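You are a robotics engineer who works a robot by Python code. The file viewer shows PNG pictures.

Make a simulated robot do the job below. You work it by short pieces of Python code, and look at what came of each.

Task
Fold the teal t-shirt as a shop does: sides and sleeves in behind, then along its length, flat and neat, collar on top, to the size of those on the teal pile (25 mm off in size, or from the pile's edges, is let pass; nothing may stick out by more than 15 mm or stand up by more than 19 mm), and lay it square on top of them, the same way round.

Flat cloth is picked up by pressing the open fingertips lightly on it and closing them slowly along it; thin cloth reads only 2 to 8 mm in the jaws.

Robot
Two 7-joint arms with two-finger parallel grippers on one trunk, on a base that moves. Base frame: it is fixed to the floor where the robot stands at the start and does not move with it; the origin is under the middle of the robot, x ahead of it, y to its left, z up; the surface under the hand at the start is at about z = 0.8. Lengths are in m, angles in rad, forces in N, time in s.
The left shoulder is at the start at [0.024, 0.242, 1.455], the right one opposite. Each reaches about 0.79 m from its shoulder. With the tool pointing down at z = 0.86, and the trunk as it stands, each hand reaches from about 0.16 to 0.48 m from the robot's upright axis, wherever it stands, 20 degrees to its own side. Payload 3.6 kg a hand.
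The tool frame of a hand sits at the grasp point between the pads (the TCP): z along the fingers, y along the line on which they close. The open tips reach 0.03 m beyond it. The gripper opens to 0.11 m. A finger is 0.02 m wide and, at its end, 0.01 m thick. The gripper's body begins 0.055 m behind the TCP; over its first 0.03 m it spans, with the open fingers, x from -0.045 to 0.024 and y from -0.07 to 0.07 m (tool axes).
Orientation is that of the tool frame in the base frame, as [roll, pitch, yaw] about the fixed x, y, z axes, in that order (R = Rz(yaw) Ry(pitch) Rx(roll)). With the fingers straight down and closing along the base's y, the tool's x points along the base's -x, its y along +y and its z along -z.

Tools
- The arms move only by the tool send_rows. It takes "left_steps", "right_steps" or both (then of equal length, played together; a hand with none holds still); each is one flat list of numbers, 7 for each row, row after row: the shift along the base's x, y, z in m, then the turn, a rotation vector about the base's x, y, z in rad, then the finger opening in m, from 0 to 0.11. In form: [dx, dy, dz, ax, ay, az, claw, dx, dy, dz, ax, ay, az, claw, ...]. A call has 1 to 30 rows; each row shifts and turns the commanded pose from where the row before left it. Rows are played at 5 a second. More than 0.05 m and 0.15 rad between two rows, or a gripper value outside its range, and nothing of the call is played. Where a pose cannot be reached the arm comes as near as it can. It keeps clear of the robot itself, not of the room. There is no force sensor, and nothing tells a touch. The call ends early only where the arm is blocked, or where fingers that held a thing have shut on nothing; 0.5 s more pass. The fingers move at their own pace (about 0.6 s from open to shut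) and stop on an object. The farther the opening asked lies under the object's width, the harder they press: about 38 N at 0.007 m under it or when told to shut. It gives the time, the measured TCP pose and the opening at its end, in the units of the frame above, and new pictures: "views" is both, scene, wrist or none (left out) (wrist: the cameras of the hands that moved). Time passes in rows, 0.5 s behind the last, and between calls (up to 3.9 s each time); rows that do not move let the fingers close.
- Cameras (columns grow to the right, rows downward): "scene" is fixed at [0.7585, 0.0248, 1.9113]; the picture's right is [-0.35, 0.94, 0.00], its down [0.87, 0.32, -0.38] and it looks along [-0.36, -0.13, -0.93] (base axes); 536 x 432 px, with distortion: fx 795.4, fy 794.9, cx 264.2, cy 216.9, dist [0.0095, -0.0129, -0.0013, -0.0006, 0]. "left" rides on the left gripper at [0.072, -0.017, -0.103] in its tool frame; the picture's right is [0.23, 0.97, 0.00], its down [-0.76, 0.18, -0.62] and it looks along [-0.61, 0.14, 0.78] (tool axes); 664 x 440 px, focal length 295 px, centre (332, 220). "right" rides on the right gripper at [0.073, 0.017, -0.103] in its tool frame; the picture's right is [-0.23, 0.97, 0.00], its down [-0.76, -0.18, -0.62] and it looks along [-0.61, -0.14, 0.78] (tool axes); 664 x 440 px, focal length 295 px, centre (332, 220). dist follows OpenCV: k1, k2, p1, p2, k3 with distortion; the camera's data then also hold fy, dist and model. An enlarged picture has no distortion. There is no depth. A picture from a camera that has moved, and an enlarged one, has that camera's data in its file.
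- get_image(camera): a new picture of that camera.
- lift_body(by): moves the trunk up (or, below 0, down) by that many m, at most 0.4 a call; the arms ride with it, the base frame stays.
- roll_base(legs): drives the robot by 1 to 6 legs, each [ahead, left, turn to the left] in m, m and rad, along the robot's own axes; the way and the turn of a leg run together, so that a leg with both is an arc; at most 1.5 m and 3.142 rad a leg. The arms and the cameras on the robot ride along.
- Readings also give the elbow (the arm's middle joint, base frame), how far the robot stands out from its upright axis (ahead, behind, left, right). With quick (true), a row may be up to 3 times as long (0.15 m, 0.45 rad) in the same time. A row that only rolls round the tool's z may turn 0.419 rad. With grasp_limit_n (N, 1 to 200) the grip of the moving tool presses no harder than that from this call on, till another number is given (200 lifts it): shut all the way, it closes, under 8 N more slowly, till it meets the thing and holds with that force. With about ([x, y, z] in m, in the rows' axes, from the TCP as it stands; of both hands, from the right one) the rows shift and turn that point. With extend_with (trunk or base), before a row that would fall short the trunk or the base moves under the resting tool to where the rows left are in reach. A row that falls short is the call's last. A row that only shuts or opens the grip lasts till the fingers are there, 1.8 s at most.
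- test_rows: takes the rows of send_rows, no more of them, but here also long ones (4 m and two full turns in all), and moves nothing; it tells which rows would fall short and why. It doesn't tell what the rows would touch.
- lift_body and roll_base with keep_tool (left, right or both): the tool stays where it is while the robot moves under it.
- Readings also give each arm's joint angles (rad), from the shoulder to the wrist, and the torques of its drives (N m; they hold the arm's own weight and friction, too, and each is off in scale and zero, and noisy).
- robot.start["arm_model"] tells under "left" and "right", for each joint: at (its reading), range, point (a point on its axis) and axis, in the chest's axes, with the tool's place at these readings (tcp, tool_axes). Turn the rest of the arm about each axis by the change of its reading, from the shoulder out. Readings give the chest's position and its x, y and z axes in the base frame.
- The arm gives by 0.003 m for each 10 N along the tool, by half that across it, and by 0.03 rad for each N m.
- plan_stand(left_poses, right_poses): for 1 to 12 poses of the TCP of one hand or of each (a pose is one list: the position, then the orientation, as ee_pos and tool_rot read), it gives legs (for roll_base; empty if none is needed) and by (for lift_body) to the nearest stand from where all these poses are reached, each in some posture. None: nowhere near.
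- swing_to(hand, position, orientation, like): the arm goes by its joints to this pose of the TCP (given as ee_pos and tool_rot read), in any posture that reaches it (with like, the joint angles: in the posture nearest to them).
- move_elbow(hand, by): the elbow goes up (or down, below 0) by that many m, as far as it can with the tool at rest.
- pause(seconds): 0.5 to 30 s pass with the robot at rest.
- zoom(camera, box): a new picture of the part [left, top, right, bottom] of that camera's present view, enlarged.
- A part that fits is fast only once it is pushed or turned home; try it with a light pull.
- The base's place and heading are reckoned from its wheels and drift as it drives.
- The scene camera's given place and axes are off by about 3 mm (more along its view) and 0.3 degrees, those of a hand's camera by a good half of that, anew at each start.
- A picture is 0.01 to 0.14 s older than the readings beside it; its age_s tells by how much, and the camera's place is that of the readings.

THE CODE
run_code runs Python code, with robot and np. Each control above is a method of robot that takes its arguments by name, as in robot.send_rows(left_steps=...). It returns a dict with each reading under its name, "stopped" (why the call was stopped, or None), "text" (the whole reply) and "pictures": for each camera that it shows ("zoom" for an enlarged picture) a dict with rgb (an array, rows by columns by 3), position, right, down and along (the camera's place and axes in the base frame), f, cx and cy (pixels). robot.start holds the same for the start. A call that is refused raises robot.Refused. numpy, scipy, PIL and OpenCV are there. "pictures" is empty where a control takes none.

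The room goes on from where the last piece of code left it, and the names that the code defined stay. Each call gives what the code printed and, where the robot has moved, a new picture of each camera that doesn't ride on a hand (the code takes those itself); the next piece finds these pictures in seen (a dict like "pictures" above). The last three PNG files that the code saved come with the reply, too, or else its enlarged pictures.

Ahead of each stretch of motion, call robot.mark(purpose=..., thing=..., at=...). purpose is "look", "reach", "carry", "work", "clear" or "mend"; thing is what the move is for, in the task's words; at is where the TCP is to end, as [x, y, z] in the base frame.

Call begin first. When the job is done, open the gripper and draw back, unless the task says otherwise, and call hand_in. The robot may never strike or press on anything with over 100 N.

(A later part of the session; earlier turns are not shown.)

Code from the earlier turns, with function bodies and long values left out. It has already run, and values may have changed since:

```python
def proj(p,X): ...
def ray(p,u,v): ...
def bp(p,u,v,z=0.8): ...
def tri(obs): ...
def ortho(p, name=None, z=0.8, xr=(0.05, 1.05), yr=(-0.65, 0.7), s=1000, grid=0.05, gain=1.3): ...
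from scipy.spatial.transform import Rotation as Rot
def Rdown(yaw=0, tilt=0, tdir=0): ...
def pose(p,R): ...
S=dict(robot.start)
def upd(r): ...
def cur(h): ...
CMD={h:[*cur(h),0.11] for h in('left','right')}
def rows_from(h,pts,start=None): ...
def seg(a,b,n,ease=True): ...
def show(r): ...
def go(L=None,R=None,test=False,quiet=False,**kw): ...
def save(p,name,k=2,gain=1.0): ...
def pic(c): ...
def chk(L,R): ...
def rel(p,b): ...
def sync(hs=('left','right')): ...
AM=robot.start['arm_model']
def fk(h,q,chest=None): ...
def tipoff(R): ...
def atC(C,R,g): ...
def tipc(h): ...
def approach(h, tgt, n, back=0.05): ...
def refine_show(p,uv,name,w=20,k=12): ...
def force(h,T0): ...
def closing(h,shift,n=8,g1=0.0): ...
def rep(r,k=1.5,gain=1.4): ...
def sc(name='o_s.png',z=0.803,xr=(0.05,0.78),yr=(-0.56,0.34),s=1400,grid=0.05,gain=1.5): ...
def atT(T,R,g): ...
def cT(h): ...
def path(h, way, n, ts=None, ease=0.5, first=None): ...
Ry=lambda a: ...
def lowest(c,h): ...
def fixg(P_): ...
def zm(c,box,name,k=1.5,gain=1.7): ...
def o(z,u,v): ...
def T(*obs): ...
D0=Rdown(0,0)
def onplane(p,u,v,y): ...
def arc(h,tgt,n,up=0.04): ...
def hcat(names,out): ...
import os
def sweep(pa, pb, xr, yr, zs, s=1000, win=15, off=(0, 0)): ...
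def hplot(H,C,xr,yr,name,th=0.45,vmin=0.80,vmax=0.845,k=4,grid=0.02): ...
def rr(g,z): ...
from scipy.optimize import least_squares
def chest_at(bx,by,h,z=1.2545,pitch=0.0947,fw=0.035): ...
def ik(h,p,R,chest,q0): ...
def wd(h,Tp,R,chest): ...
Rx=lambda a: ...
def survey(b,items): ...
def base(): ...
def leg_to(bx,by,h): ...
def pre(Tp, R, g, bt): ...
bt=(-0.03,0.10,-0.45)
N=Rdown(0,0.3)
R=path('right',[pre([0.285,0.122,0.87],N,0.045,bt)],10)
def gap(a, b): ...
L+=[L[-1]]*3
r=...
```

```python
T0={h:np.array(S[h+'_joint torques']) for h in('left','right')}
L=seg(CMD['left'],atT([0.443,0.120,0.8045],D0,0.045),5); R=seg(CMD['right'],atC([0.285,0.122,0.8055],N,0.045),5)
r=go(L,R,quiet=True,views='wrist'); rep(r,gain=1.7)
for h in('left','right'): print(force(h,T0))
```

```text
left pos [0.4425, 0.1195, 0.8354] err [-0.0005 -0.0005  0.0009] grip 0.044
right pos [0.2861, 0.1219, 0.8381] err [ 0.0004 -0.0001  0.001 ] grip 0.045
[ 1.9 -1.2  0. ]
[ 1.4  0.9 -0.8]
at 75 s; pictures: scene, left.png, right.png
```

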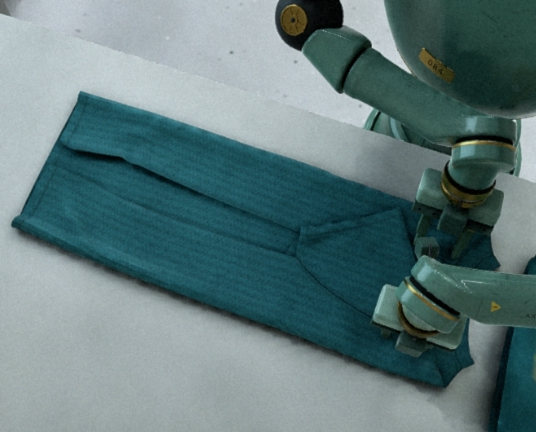

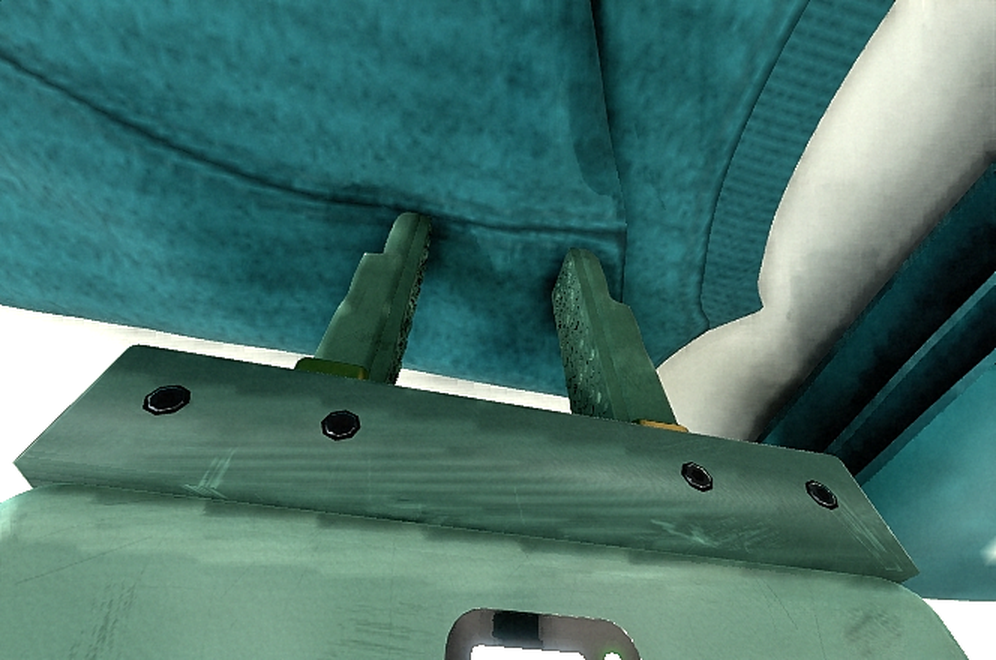

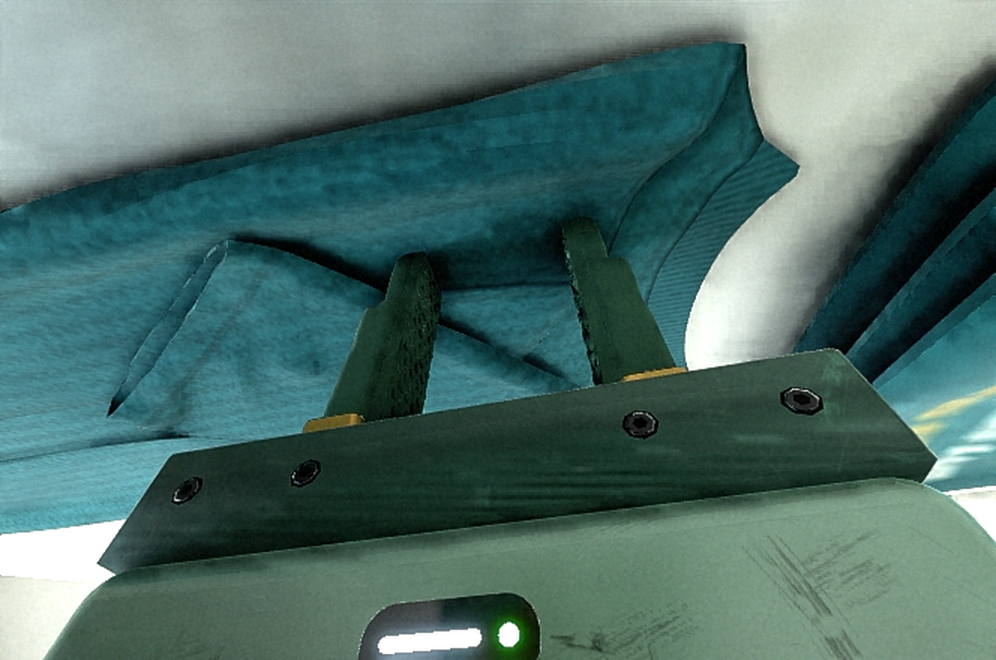

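```python
L=path('left',[([0.446,0.120,0.8038],D0,0.045),([0.467,0.120,0.8038],D0,0.045),([0.467,0.118,0.84],D0,0.045),([0.45,0.04,0.865],D0,0.08)],14,[0,0.1,0.55,0.72,1],ease=0.1)
c=cT('right')
R=path('right',[(c+[-0.003,0,-0.0007],N,0.045),(c+[-0.024,0,-0.0007],N,0.045),(c+[-0.024,-0.002,0.035],N,0.045),([0.283,0.04,0.865],N,0.08)],14,[0,0.1,0.55,0.72,1],ease=0.1)
t=go(L,R,test=True)
if 'every row' in t['text']:
    r=go(L,R,quiet=True,views='wrist'); P14=r['pictures']
    def both(Pp,xr=(0.18,0.56),yr=(-0.15,0.28),z=0.812,s=1500):
        ortho(Pp['left'],'t1.png',z=z,xr=xr,yr=yr,s=s,grid=0.02,gain=1.6); ortho(Pp['right'],'t2.png',z=z,xr=xr,yr=yr,s=s,grid=0.02,gain=1.6)
        hcat(['t1.png','t2.png'],'both.png'); os.remove('t1.png'); os.remove('t2.png')
    both(P14); p=sc(xr=(0.15,0.65),s=1500)
```

```text
every row is in reach
at 79 s; pictures: scene, both.png, o_s.png
```

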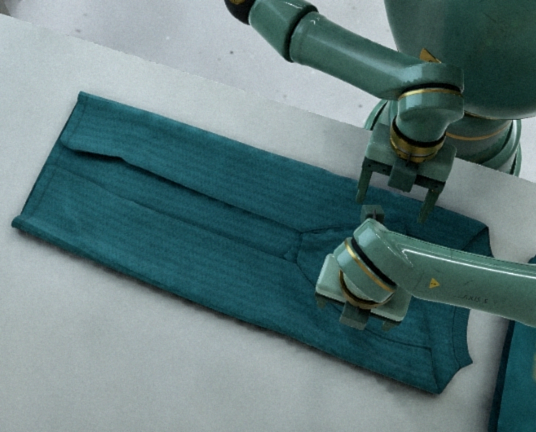

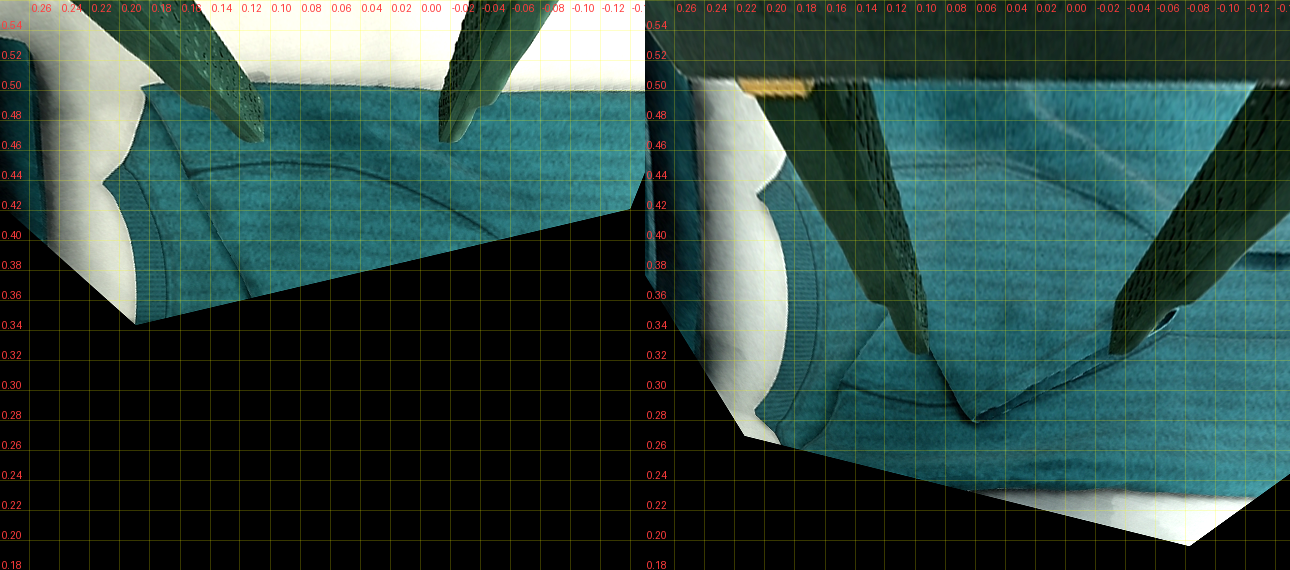

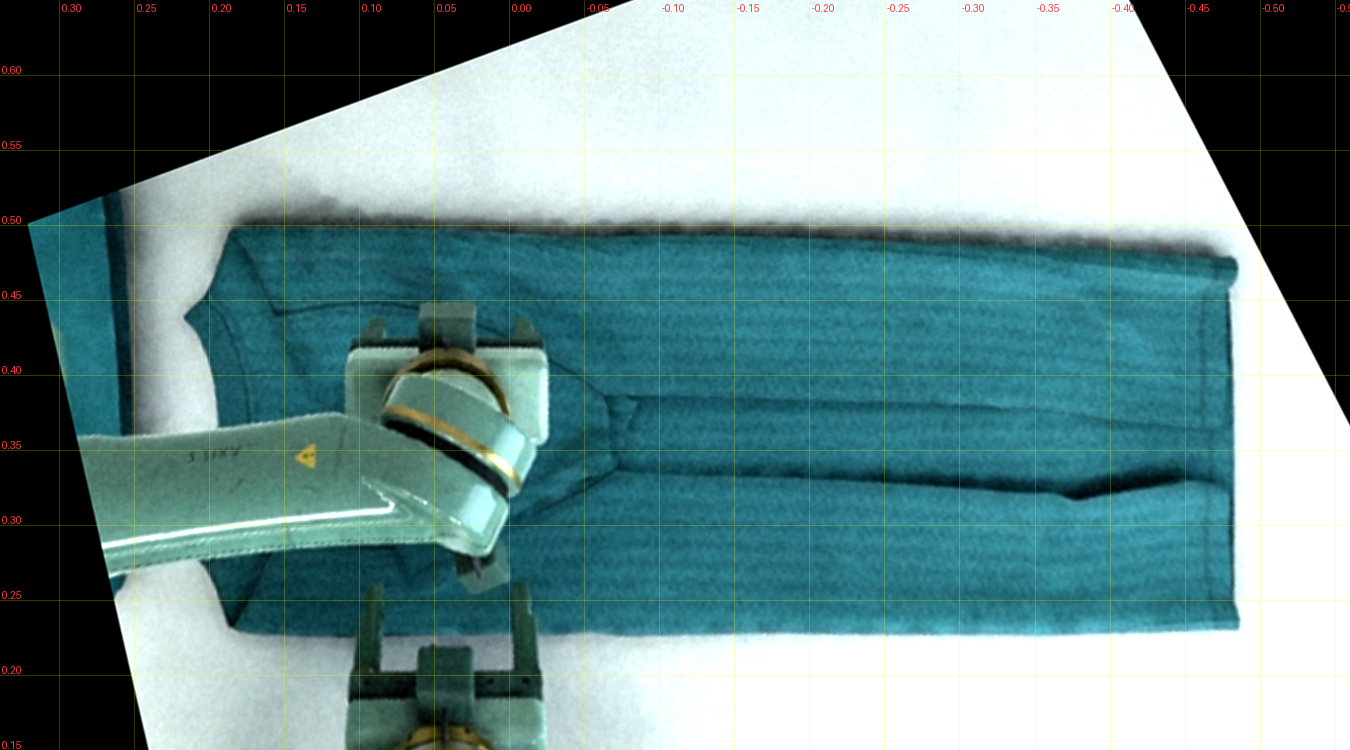

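```python
def ease_stroke(y,g,dl,dr,xl=0.443,xr_=0.285,zl=0.8042,zr=0.8042,endL=None,endR=None,n=20):
    tr=lambda x,z: (atC([x,y,z],N,g)[0]+0.03*N.as_matrix()[:,2],N,g)
    ts=[0,0.22,0.42,0.48,0.78,1]
    L=path('left',[([xl,y,0.845],D0,g),([xl,y,zl+0.0006],D0,g),([xl+0.002,y,zl],D0,g),([xl+dl,y,zl],D0,g),endL or ([xl+dl,y-0.01,0.865],D0,g)],n,ts,ease=0.1)
    R=path('right',[tr(xr_,0.845),tr(xr_,zr+0.0006),tr(xr_-0.001,zr),tr(xr_-dr,zr),endR or tr(xr_-dr,0.865)],n,ts,ease=0.1)
    return L,R
L,R=ease_stroke(-0.10,0.11,0.02,0.01)
print(np.abs(np.array(rows_from('right',R)).reshape(-1,7)).max(0))
t=go(L,R,test=True)
if 'every row' in t['text']:
    robot.mark(purpose='mend',thing='teal t-shirt, ease the side folds out to the pile width',at=[float(x) for x in L[-1][0]])
    r=go(L,R,quiet=True); p=sc(xr=(0.15,0.65),s=1500)
```

```text
[0.00358591 0.04345286 0.01807217 0.         0.         0.
 0.11      ]
every row is in reach
at 83 s; pictures: scene, o_s.png
```

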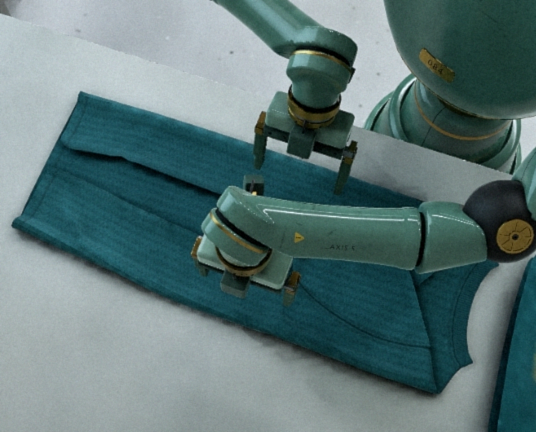

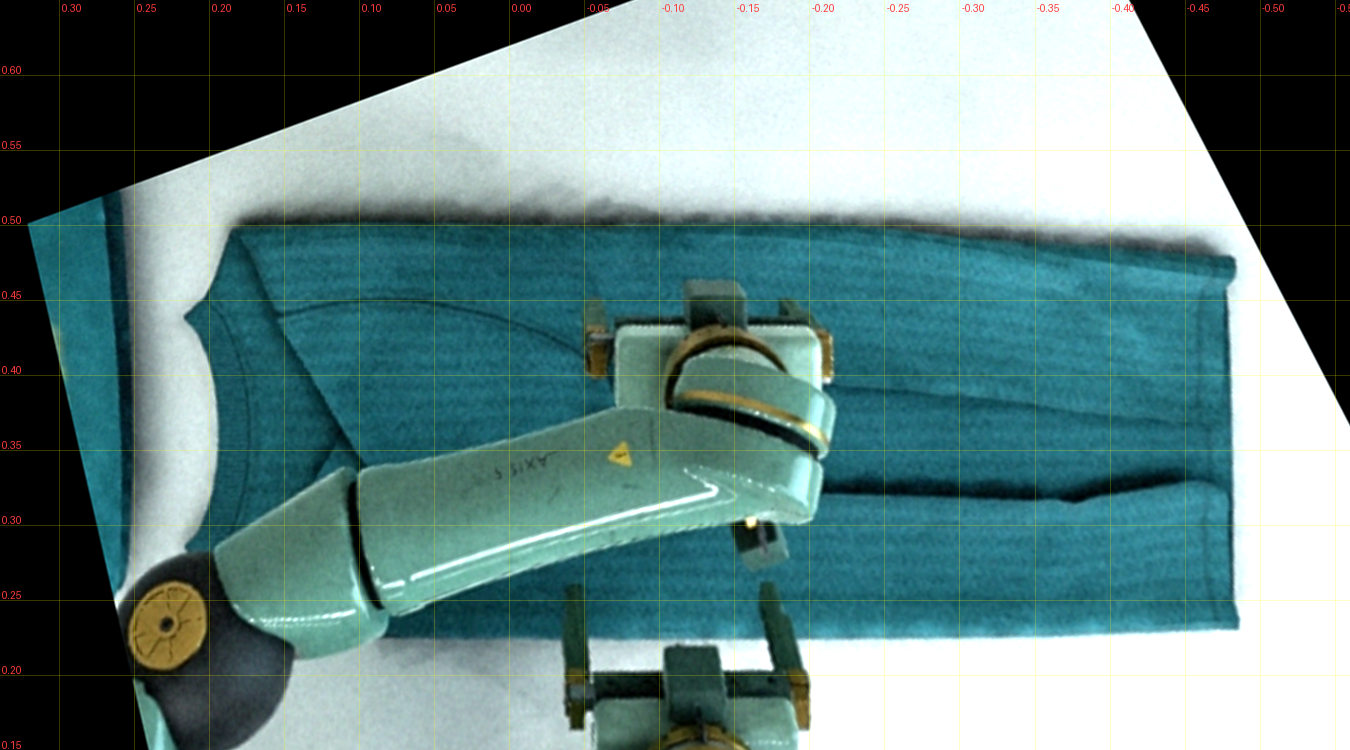

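```python
robot.mark(purpose='mend',thing='teal t-shirt, ease the side folds out to the pile width',at=[0.44,-0.385,0.87])
r=upd(robot.roll_base(legs=[leg_to(-0.03,-0.235,-0.45)])); show(r); sync(); print(cT('left'),cT('right'))
P15={c:pic(c) for c in('left','right','scene')}
both(P15,yr=(-0.6,-0.2),z=0.81)
```

```text
stopped: None
  clock 85.3
  left_ee_pos [0.4579, -0.4442, 0.8946]
  left_tool_rot [3.138, -0.002, -3.135]
  left_grip_width 0.1101
  left_joint angles [1.075, 0.017, -1.056, 1.009, 1.468, -1.979, 1.925]
  left_elbow [0.3521, -0.1739, 1.0929]
  right_ee_pos [0.2711, -0.4353, 0.8966]
  right_tool_rot [3.14, 0.298, -3.135]
  right_grip_width 0.1099
  right_joint angles [0.894, 0.469, -1.386, 2.077, 1.234, -1.897, 1.62]
  right_elbow [0.0489, -0.67, 1.0549]
  chest position [-0.0035, -0.2493, 1.2555]
  robot x, y, heading [-0.0305, -0.2316, -0.456]
[ 0.45783929 -0.44409262  0.86460025] [ 0.27990775 -0.43519415  0.86792227]
at 85 s; pictures: scene, both.png
```

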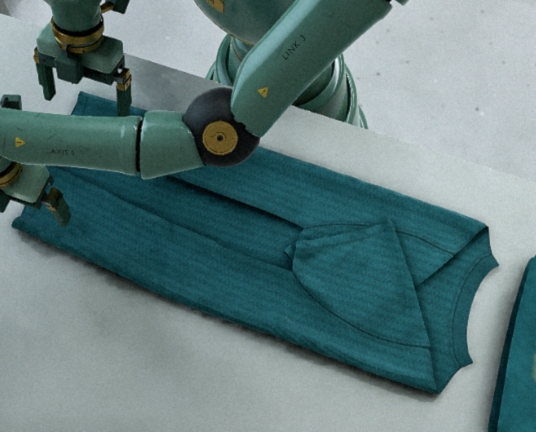

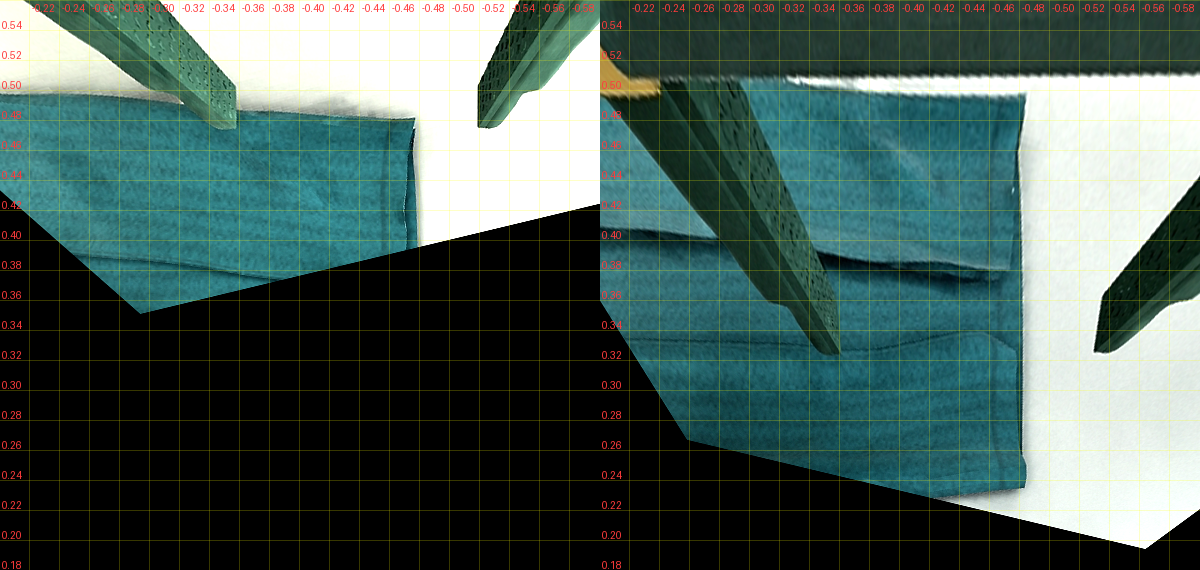

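```python
RH_L=Rx(0.11)*D0; RH_R=Rx(0.11)*Rdown(0,0.25)
L,R=ease_stroke(-0.385,0.11,0.034,0.007,xl=0.432,xr_=0.283,n=19)
print(min(gap(a,b) for a,b in zip(L,R)))
L[-1:]=[]; R[-1:]=[]
def cont(h,P_,way,n,**k):
    c=P_[-1]; return P_+path(h,way,n,first=(c[0]+0.03*c[1].as_matrix()[:,2],c[1],c[2]),**k)
L=cont('left',L,[([0.457,-0.43,0.862],Rx(0.05)*D0,0.07),([0.45,-0.468,0.84],RH_L,0.042)],6,ease=0.2)
R=cont('right',R,[([0.282,-0.43,0.864],Rx(0.05)*N,0.07),([0.28,-0.472,0.842],RH_R,0.042)],6,ease=0.2)
print(min(gap(a,b) for a,b in zip(L,R)),gap(L[-1],R[-1]))
t=go(L,R,test=True)
if 'every row' in t['text']:
    r=go(L,R,quiet=True,views='wrist'); P16=r['pictures']; both(P16,yr=(-0.6,-0.2),z=0.808); p=sc(xr=(0.15,0.65),s=1500)
```

```text
0.036
0.036 0.059
every row is in reach
at 91 s; pictures: scene, both.png, o_s.png
```

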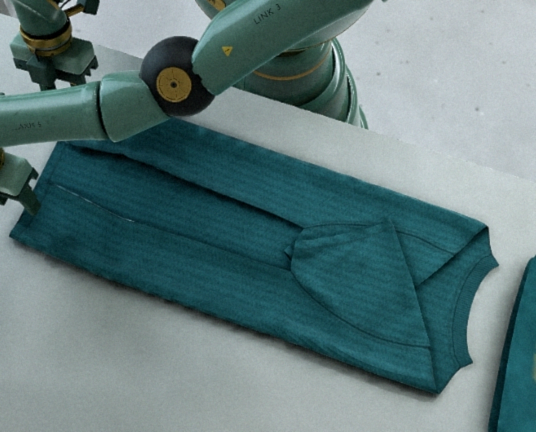

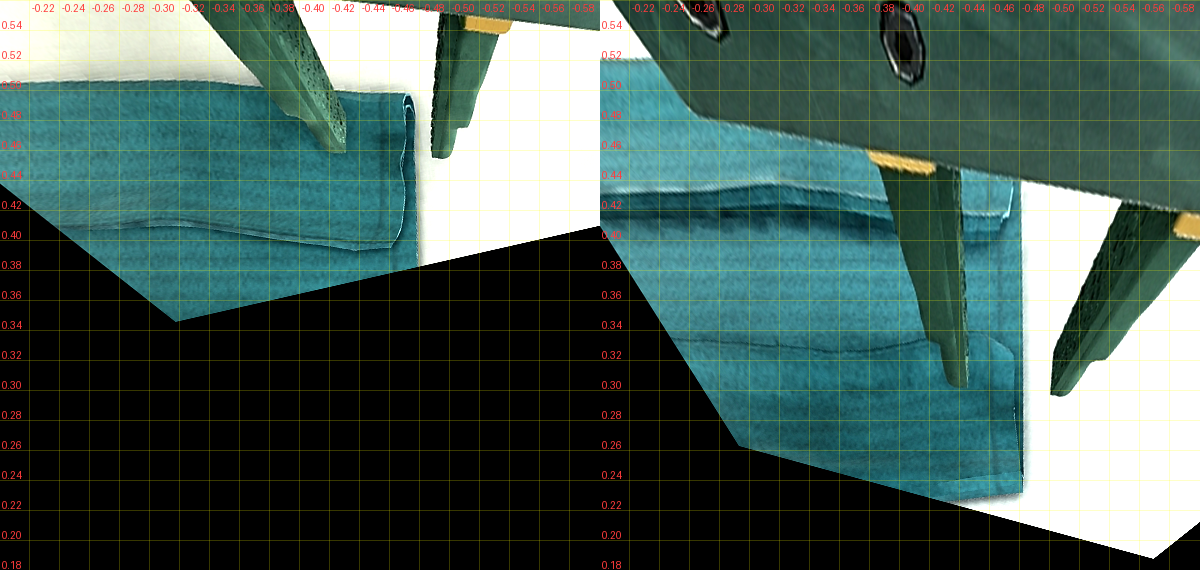

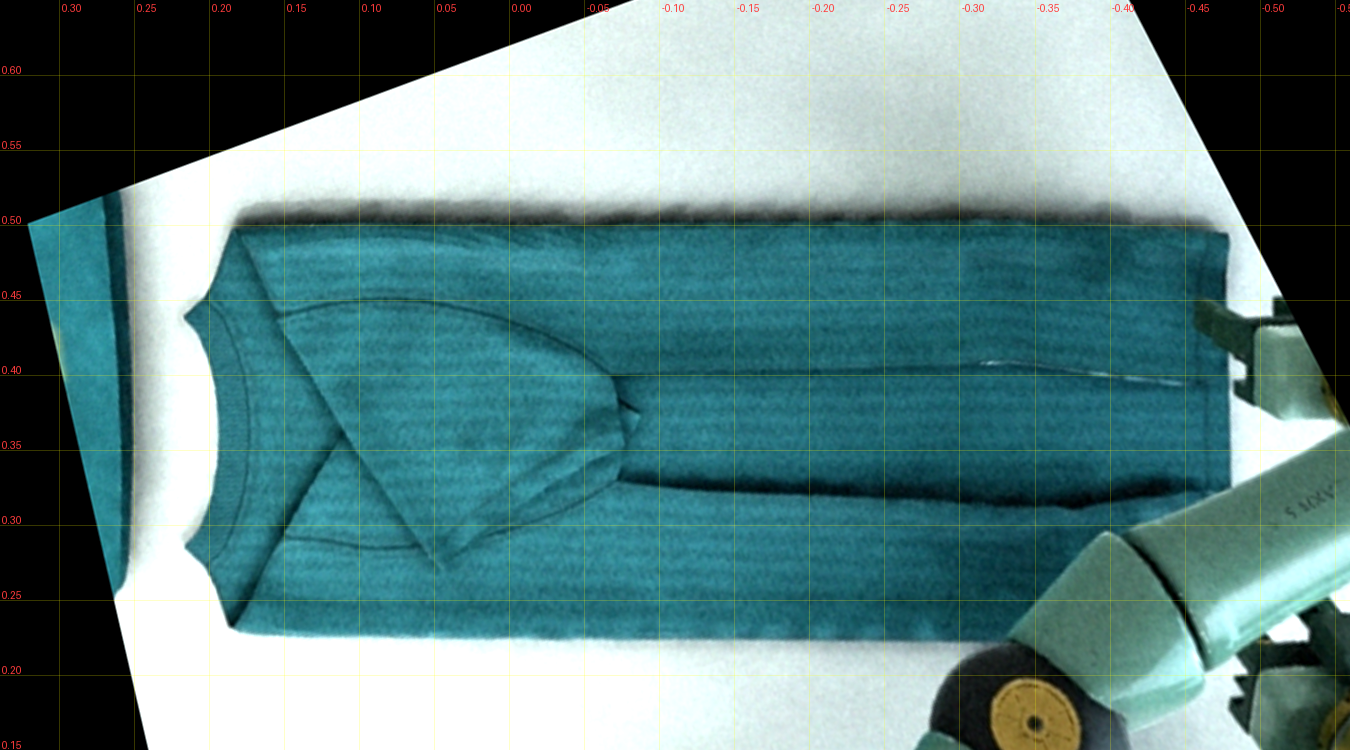

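```python
T0={h:np.array(S[h+'_joint torques']) for h in('left','right')}
L=path('left',[([0.450,-0.466,0.801],RH_L,0.042)],4); R=path('right',[([0.279,-0.473,0.805],RH_R,0.042)],4)
robot.mark(purpose='reach',thing='teal t-shirt, hem',at=[float(x) for x in L[-1][0]])
r=go(L,R,quiet=True,views='wrist'); rep(r,gain=1.8)
for h in('left','right'): print(force(h,T0))
```

```text
left pos [0.4496, -0.4655, 0.8318] err [-0.0004  0.0038  0.001 ] grip 0.0426
right pos [0.2713, -0.4743, 0.8358] err [-0.0003  0.0019  0.0019] grip 0.0418
[ 1.1 -1.1 -0.9]
[1.  0.1 3.4]
at 92 s; pictures: scene, left.png, right.png
```

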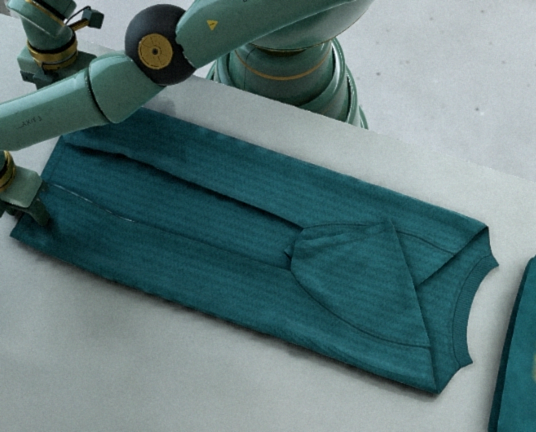

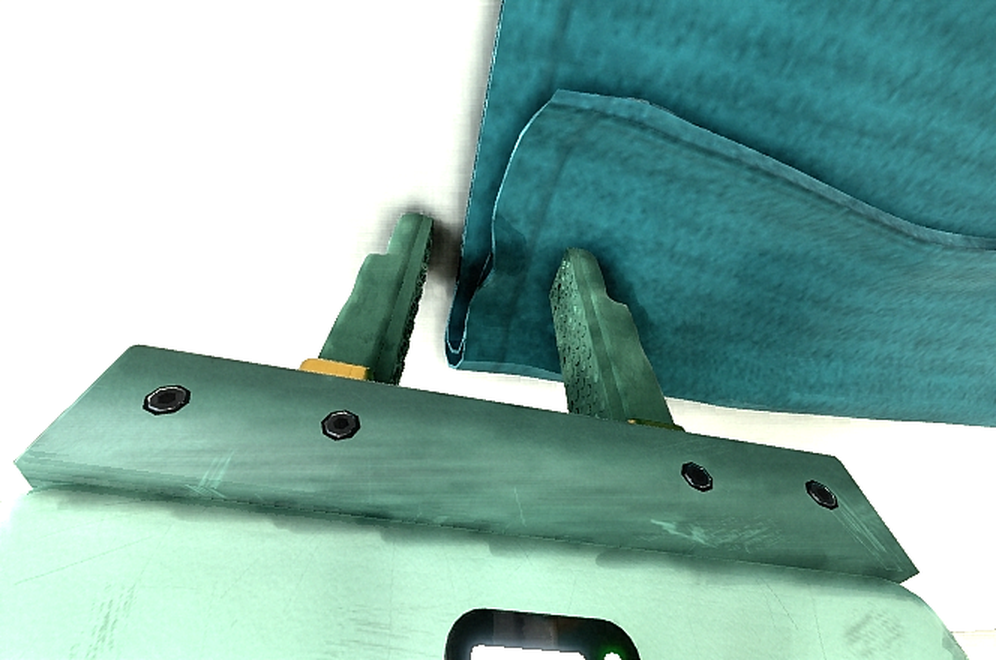

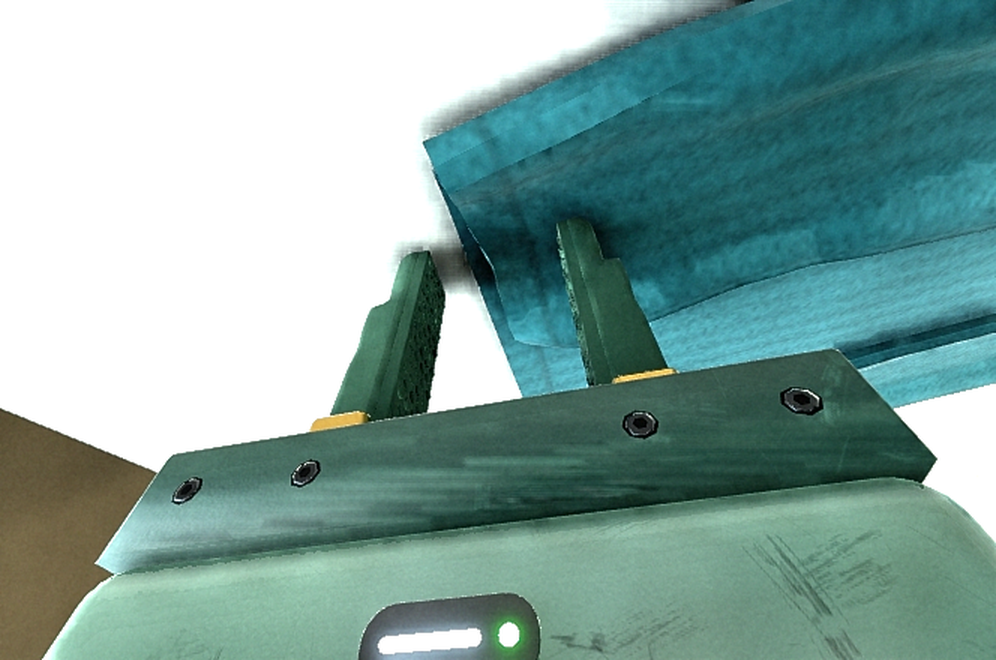

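```python
print(S['left_tool_rot'],CMD['left'][1].as_euler('xyz'),S['right_tool_rot'],CMD['right'][1].as_euler('xyz'))
robot.mark(purpose='work',thing='teal t-shirt, pinch the hem',at=[float(x) for x in CMD['left'][0]+[0,0.016,0]])
L=closing('left',[0,0.015,-0.0003]); R=closing('right',[0,0.017,0])
for c in L: c[0]=c[0]+[0,0,-0.0007]
r=go(L,R,views='wrist',quiet=True); rep(r,gain=1.8)
z=zm('left',[230,60,450,260],'left.png',1.5,1.9); z=zm('right',[230,60,450,260],'right.png',1.5,2.0)
```

```text
[3.033, 0.0, 3.14] [ 3.03159265  0.         -3.14159265] [3.032, 0.25, 3.116] [3.02809307 0.24845704 3.11356899]
left pos [0.449, -0.4534, 0.832] err [-0.001   0.0009  0.0029] grip 0.005
right pos [0.2717, -0.4581, 0.8363] err [0.0001 0.0011 0.0024] grip 0.0046
at 94 s; pictures: scene, left.png, right.png
```

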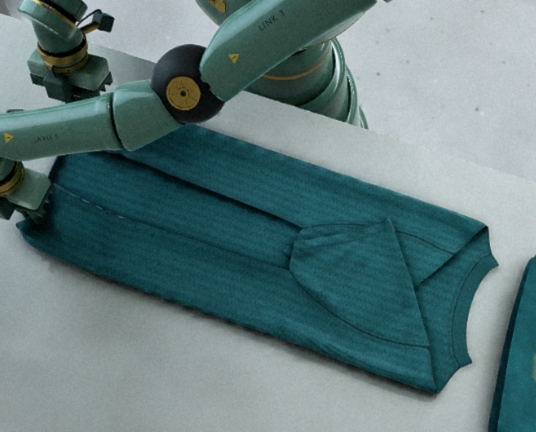

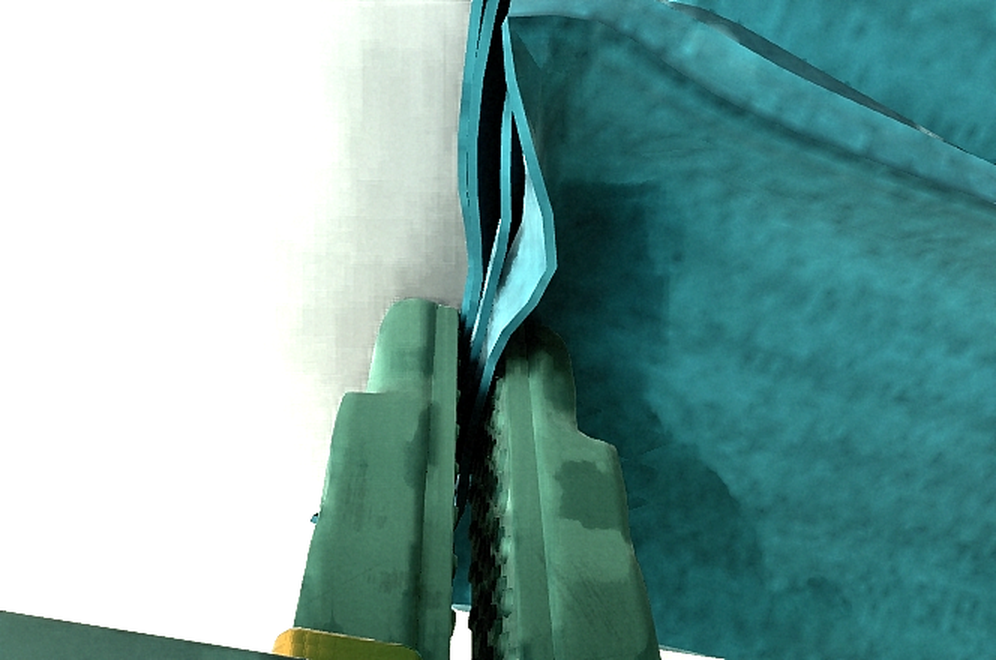

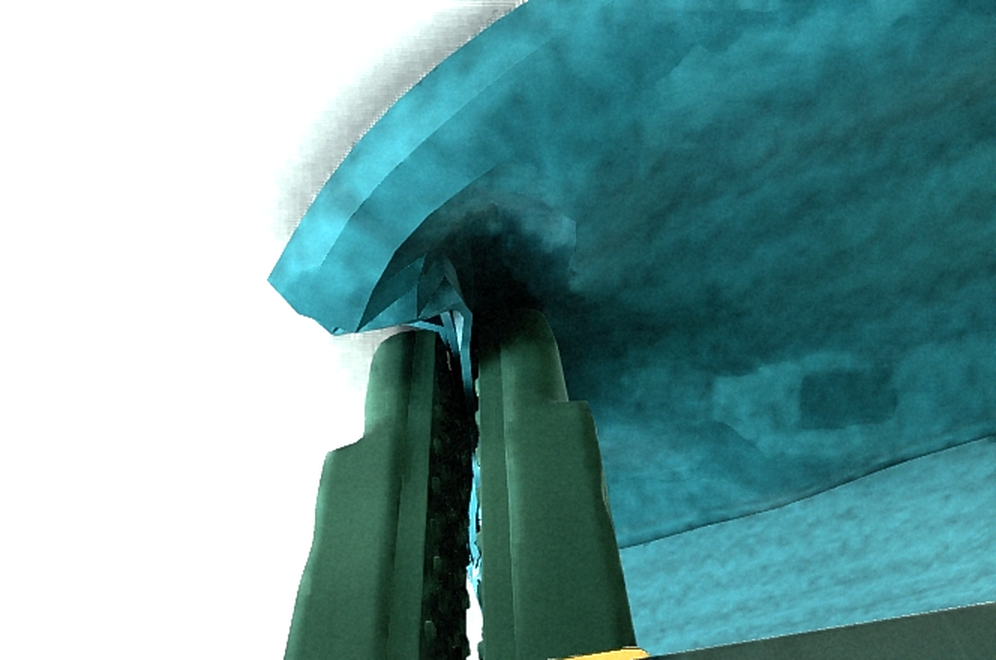

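```python
TL,TR=cT('left'),cT('right'); print(TL,TR)
xL,xR=0.4495,0.2795; dyR=TR[1]-TL[1]
NR=Rdown(0,0.25)
def pair(way,n,ts=None,ease=0.4,tiltR=None):
    L=path('left',[([xL,y,z],Rx(a)*D0,0) for y,z,a in way],n,ts,ease)
    R=path('right',[([xR,y+dyR,z+0.002],Rx(a)*(NR if tiltR is None else Rdown(0,tiltR)),0) for y,z,a in way],n,ts,ease)
    return L,R
L,R=pair([(-0.438,0.825,0.11),(-0.36,0.905,0.05),(-0.275,0.975,-0.02)],12,[0,0.14,0.58,1],tiltR=0.2)
print(min(gap(a,b) for a,b in zip(L,R)))
t=go(L,R,test=True)
if 'every row' in t['text']:
    robot.mark(purpose='work',thing='teal t-shirt, fold the hem up to the collar',at=[float(x) for x in L[-1][0]])
    r=go(L,R,views='wrist'); rep(r,gain=1.6)
```

```text
[ 0.45   -0.451   0.7993] [ 0.279 -0.456  0.805]
0.053
right hand would fall short: row 12 (row 12: the arm would meet the robot's body; short by 0.004 m and 0.0 rad; the last pose is in reach with the trunk moved by 0.15 m; with extend_with the robot looks for a place from which the rows are in reach)
at 94 s; pictures: scene
```

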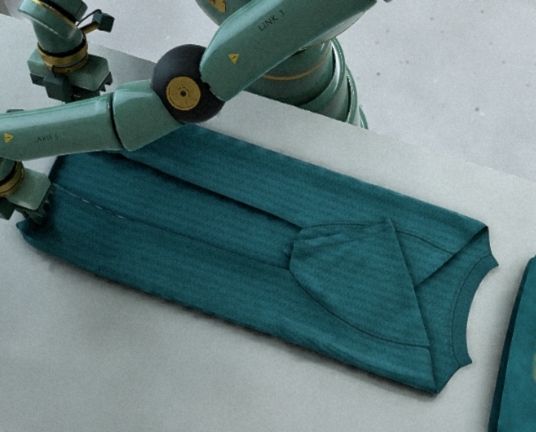

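```python
L,R=pair([(-0.438,0.825,0.11),(-0.365,0.90,0.06),(-0.29,0.965,0.0)],12,[0,0.14,0.58,1],tiltR=0.13)
print(min(gap(a,b) for a,b in zip(L,R)))
t=go(L,R,test=True)
if 'every row' in t['text']:
    robot.mark(purpose='work',thing='teal t-shirt, fold the hem up to the collar',at=[float(x) for x in L[-1][0]])
    r=go(L,R,views='wrist'); rep(r,gain=1.6)
```

```text
0.045
every row is in reach
stopped: None
  clock 97.3
  left_ee_pos [0.45, -0.288, 0.9953]
  left_tool_rot [3.142, -0.004, 3.14]
  left_grip_width 0.0048
  left_joint angles [1.082, 0.564, -1.019, 1.798, 2.018, -2.368, 2.368]
  left_elbow [0.3989, -0.0121, 1.115]
  right_ee_pos [0.2756, -0.2937, 0.9973]
  right_tool_rot [-3.14, 0.133, -3.141]
  right_grip_width 0.0046
  right_joint angles [1.288, -0.009, -1.504, 1.922, 1.857, -2.162, 2.162]
  right_elbow [0.184, -0.571, 1.1419]
  chest position [-0.0035, -0.247, 1.2563]
  robot x, y, heading [-0.0329, -0.2292, -0.447]
left pos [0.45, -0.288, 0.9953] err [0.0005 0.002  0.0003] grip 0.0048
right pos [0.2756, -0.2937, 0.9973] err [-0.      0.0013  0.0006] grip 0.0046
at 98 s; pictures: scene, left.png, right.png
```

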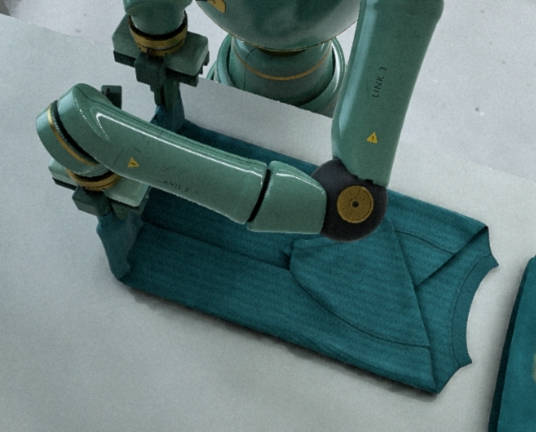

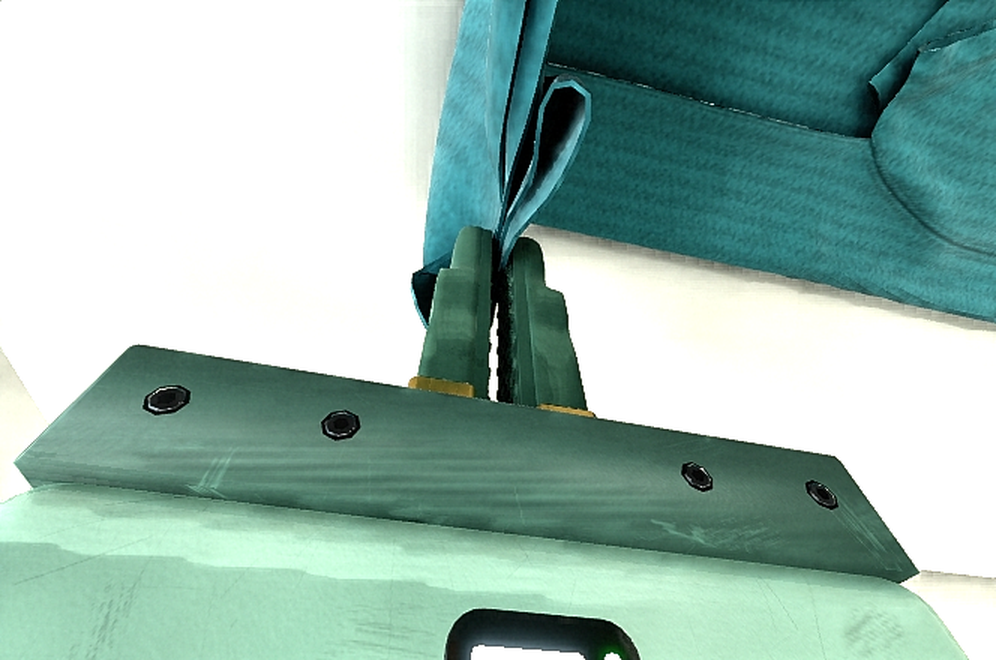

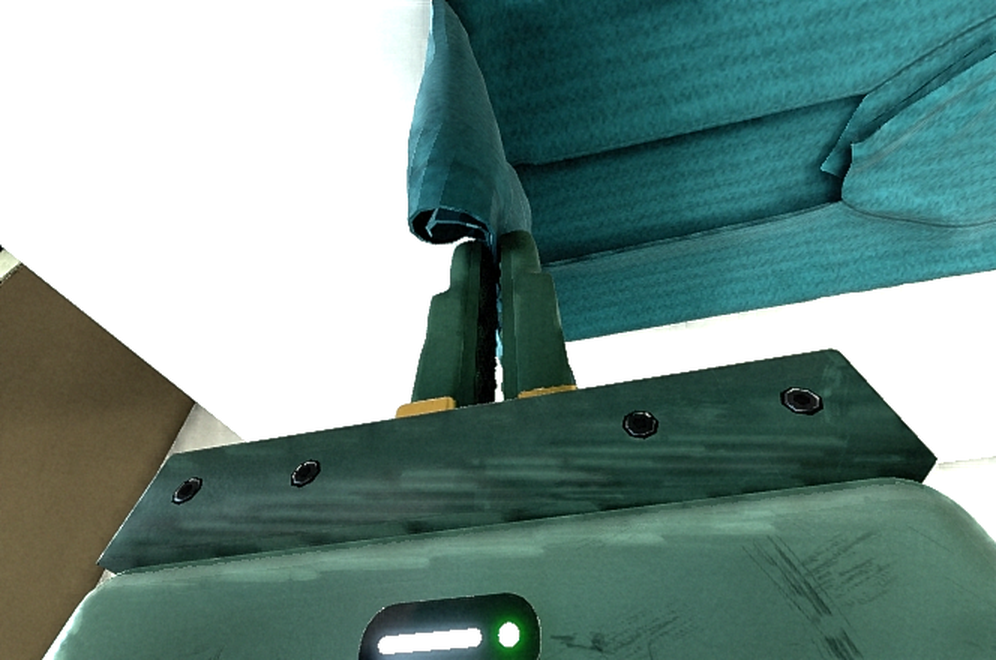

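```python
r=upd(robot.roll_base(legs=[leg_to(-0.075,-0.065,-0.45)],keep_tool='both')); show(r)
for h in('left','right'): print(cur(h)[0]-CMD[h][0])
sync()
if not r['stopped']:
    L,R=pair([(-0.215,1.035,0.0),(-0.14,1.078,-0.03),(-0.075,1.05,-0.06),(-0.03,1.01,-0.09)],13,[0,0.3,0.58,0.8,1],tiltR=0.1)
    print(min(gap(a,b) for a,b in zip(L,R)))
    t=go(L,R,test=True)
```

```text
stopped: None
  clock 101.7
  left_ee_pos [0.4493, -0.2875, 0.9955]
  left_tool_rot [-3.14, 0.002, 3.138]
  left_grip_width 0.0048
  left_joint angles [1.258, -0.003, -0.97, 0.97, 1.672, -2.22, 2.012]
  left_elbow [0.3311, -0.0249, 1.1449]
  right_ee_pos [0.2756, -0.2928, 0.9966]
  right_tool_rot [-3.14, 0.133, 3.14]
  right_grip_width 0.0046
  right_joint angles [1.211, 0.393, -1.286, 1.93, 1.838, -2.145, 1.705]
  right_elbow [0.0701, -0.5119, 1.1301]
  chest position [-0.0448, -0.0831, 1.2549]
  robot x, y, heading [-0.0736, -0.0675, -0.46]
[-0.0002  0.0025  0.0005]
[-1.09757214e-05  2.20000000e-03 -1.46856811e-04]
0.042
every row is in reach
at 102 s; pictures: scene
```

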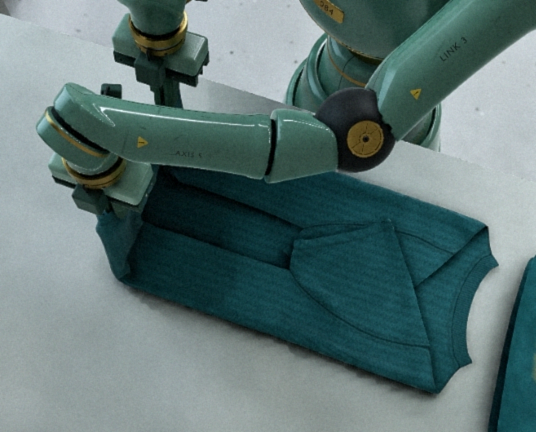

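```python
L,R=pair([(-0.215,1.03,0.0),(-0.145,1.068,-0.03),(-0.08,1.035,-0.06),(-0.03,0.99,-0.09)],13,[0,0.3,0.56,0.8,1],tiltR=0.1)
t=go(L,R,test=True)
if 'every row' in t['text']:
    robot.mark(purpose='work',thing='teal t-shirt, fold the hem up to the collar',at=[float(x) for x in L[-1][0]])
    r=go(L,R,views='wrist',quiet=True); rep(r,gain=1.6); p=sc(xr=(0.15,0.65),s=1500)
```

```text
every row is in reach
left pos [0.4494, -0.0264, 1.0204] err [-0.0001  0.0009  0.0005] grip 0.0048
right pos [0.2763, -0.0318, 1.0219] err [-0.0002  0.0005  0.0002] grip 0.0046
at 106 s; pictures: scene, left.png, right.png, o_s.png
```

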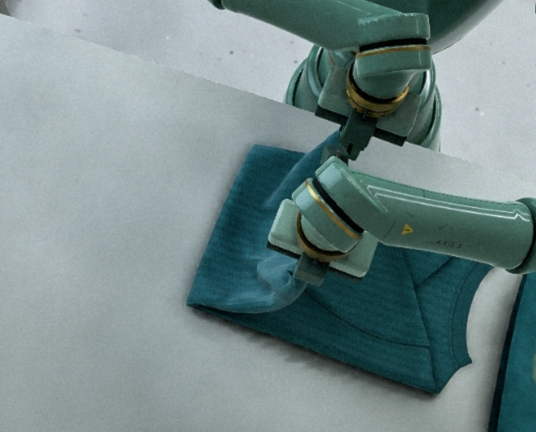

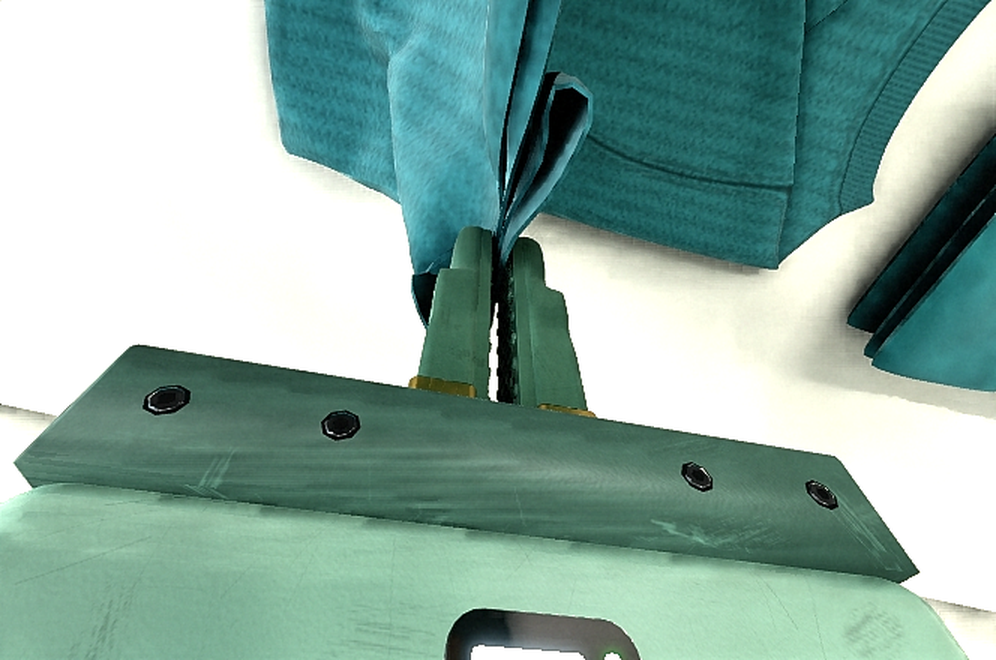

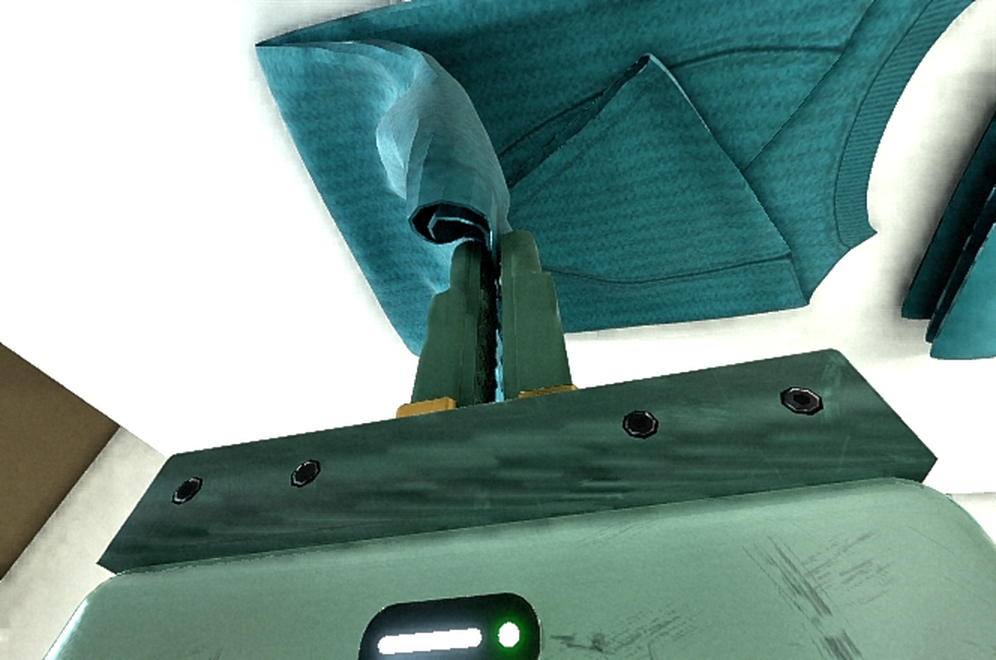

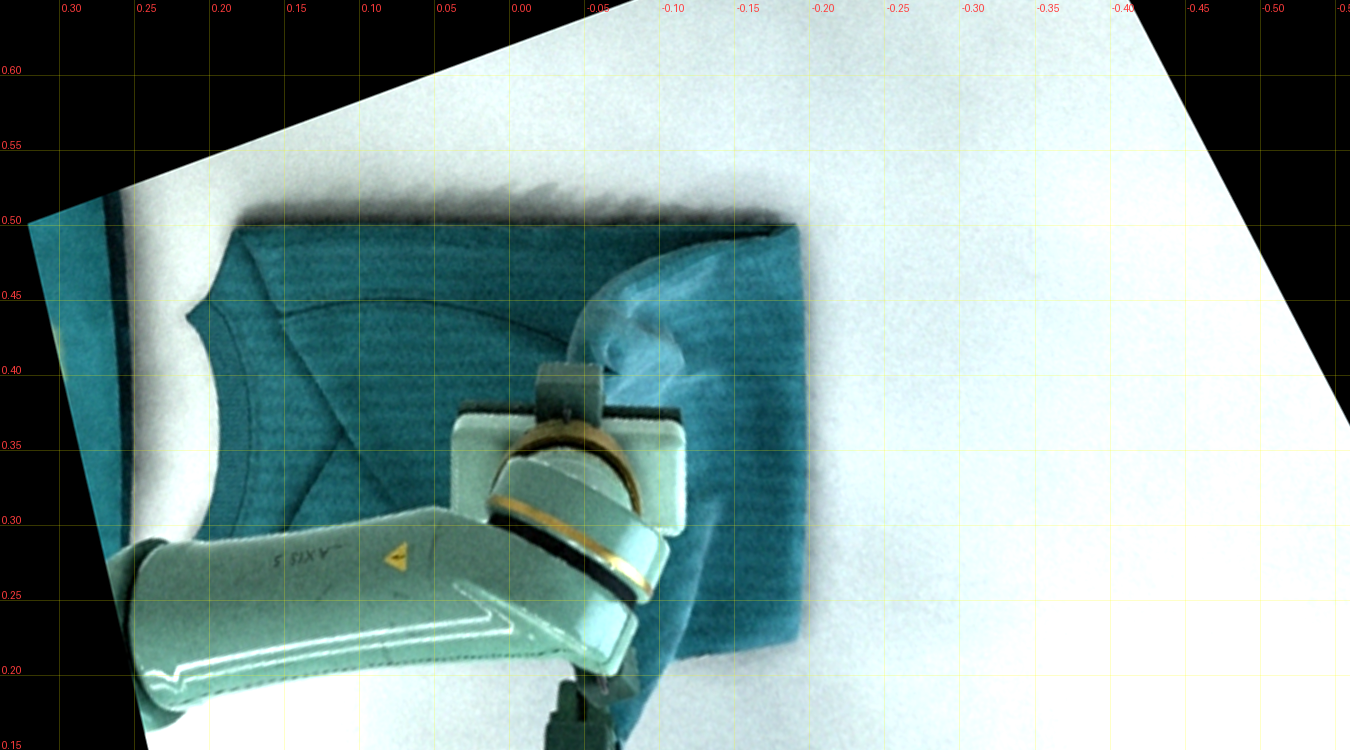

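```python
r=upd(robot.roll_base(legs=[leg_to(-0.07,0.20,-0.45)],keep_tool='both')); show(r)
for h in('left','right'): print(cur(h)[0]-CMD[h][0])
sync()
if not r['stopped']:
    L,R=pair([(0.04,0.965,-0.25),(0.097,0.908,-0.45),(0.132,0.855,-0.6)],12,[0,0.38,0.72,1],tiltR=0.12)
    print(min(gap(a,b) for a,b in zip(L,R)),lowest(L[-1],'left'),lowest(R[-1],'right'))
    t=go(L,R,test=True)
```

```text
stopped: None
  clock 111.7
  left_ee_pos [0.4497, -0.0242, 1.0202]
  left_tool_rot [-3.054, 0.0, 3.14]
  left_grip_width 0.0048
  left_joint angles [1.286, 0.017, -0.97, 1.031, 1.709, -2.173, 2.018]
  left_elbow [0.3389, 0.2539, 1.153]
  right_ee_pos [0.2765, -0.0286, 1.0225]
  right_tool_rot [-3.053, 0.1, -3.137]
  right_grip_width 0.0046
  right_joint angles [1.396, 0.396, -1.414, 1.936, 1.97, -2.15, 1.785]
  right_elbow [0.0919, -0.2471, 1.179]
  chest position [-0.0423, 0.1891, 1.2549]
  robot x, y, heading [-0.0753, 0.2075, -0.452]
[0.0002     0.00310364 0.00032142]
[-4.99750060e-06  3.71711408e-03  7.70686467e-04]
0.042 (np.float64(0.886), np.float64(0.944), np.float64(0.977)) (np.float64(0.885), np.float64(0.919), np.float64(0.977))
every row is in reach
at 112 s; pictures: scene
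```

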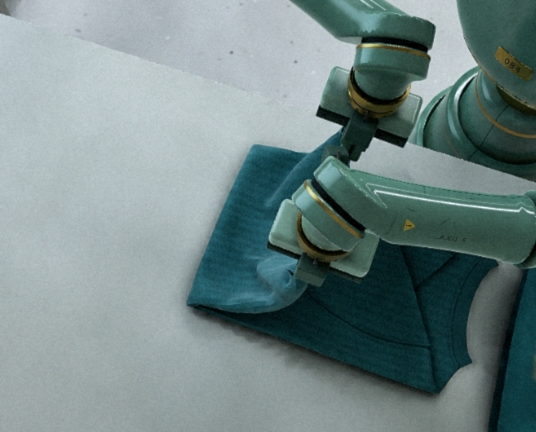

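```python
robot.mark(purpose='work',thing='teal t-shirt, fold the hem up to the collar',at=[float(x) for x in L[-1][0]])
r=go(L,R,views='wrist',quiet=True); rep(r,gain=1.7); P17=r['pictures']; p=sc(xr=(0.15,0.65),s=1500,z=0.812)
```

```text
left pos [0.449, 0.1494, 0.8794] err [-0.0005  0.0005 -0.0004] grip 0.0046
right pos [0.2757, 0.144, 0.8821] err [-0.0002  0.0002  0.0005] grip 0.0045
at 115 s; pictures: scene, left.png, right.png, o_s.png
```

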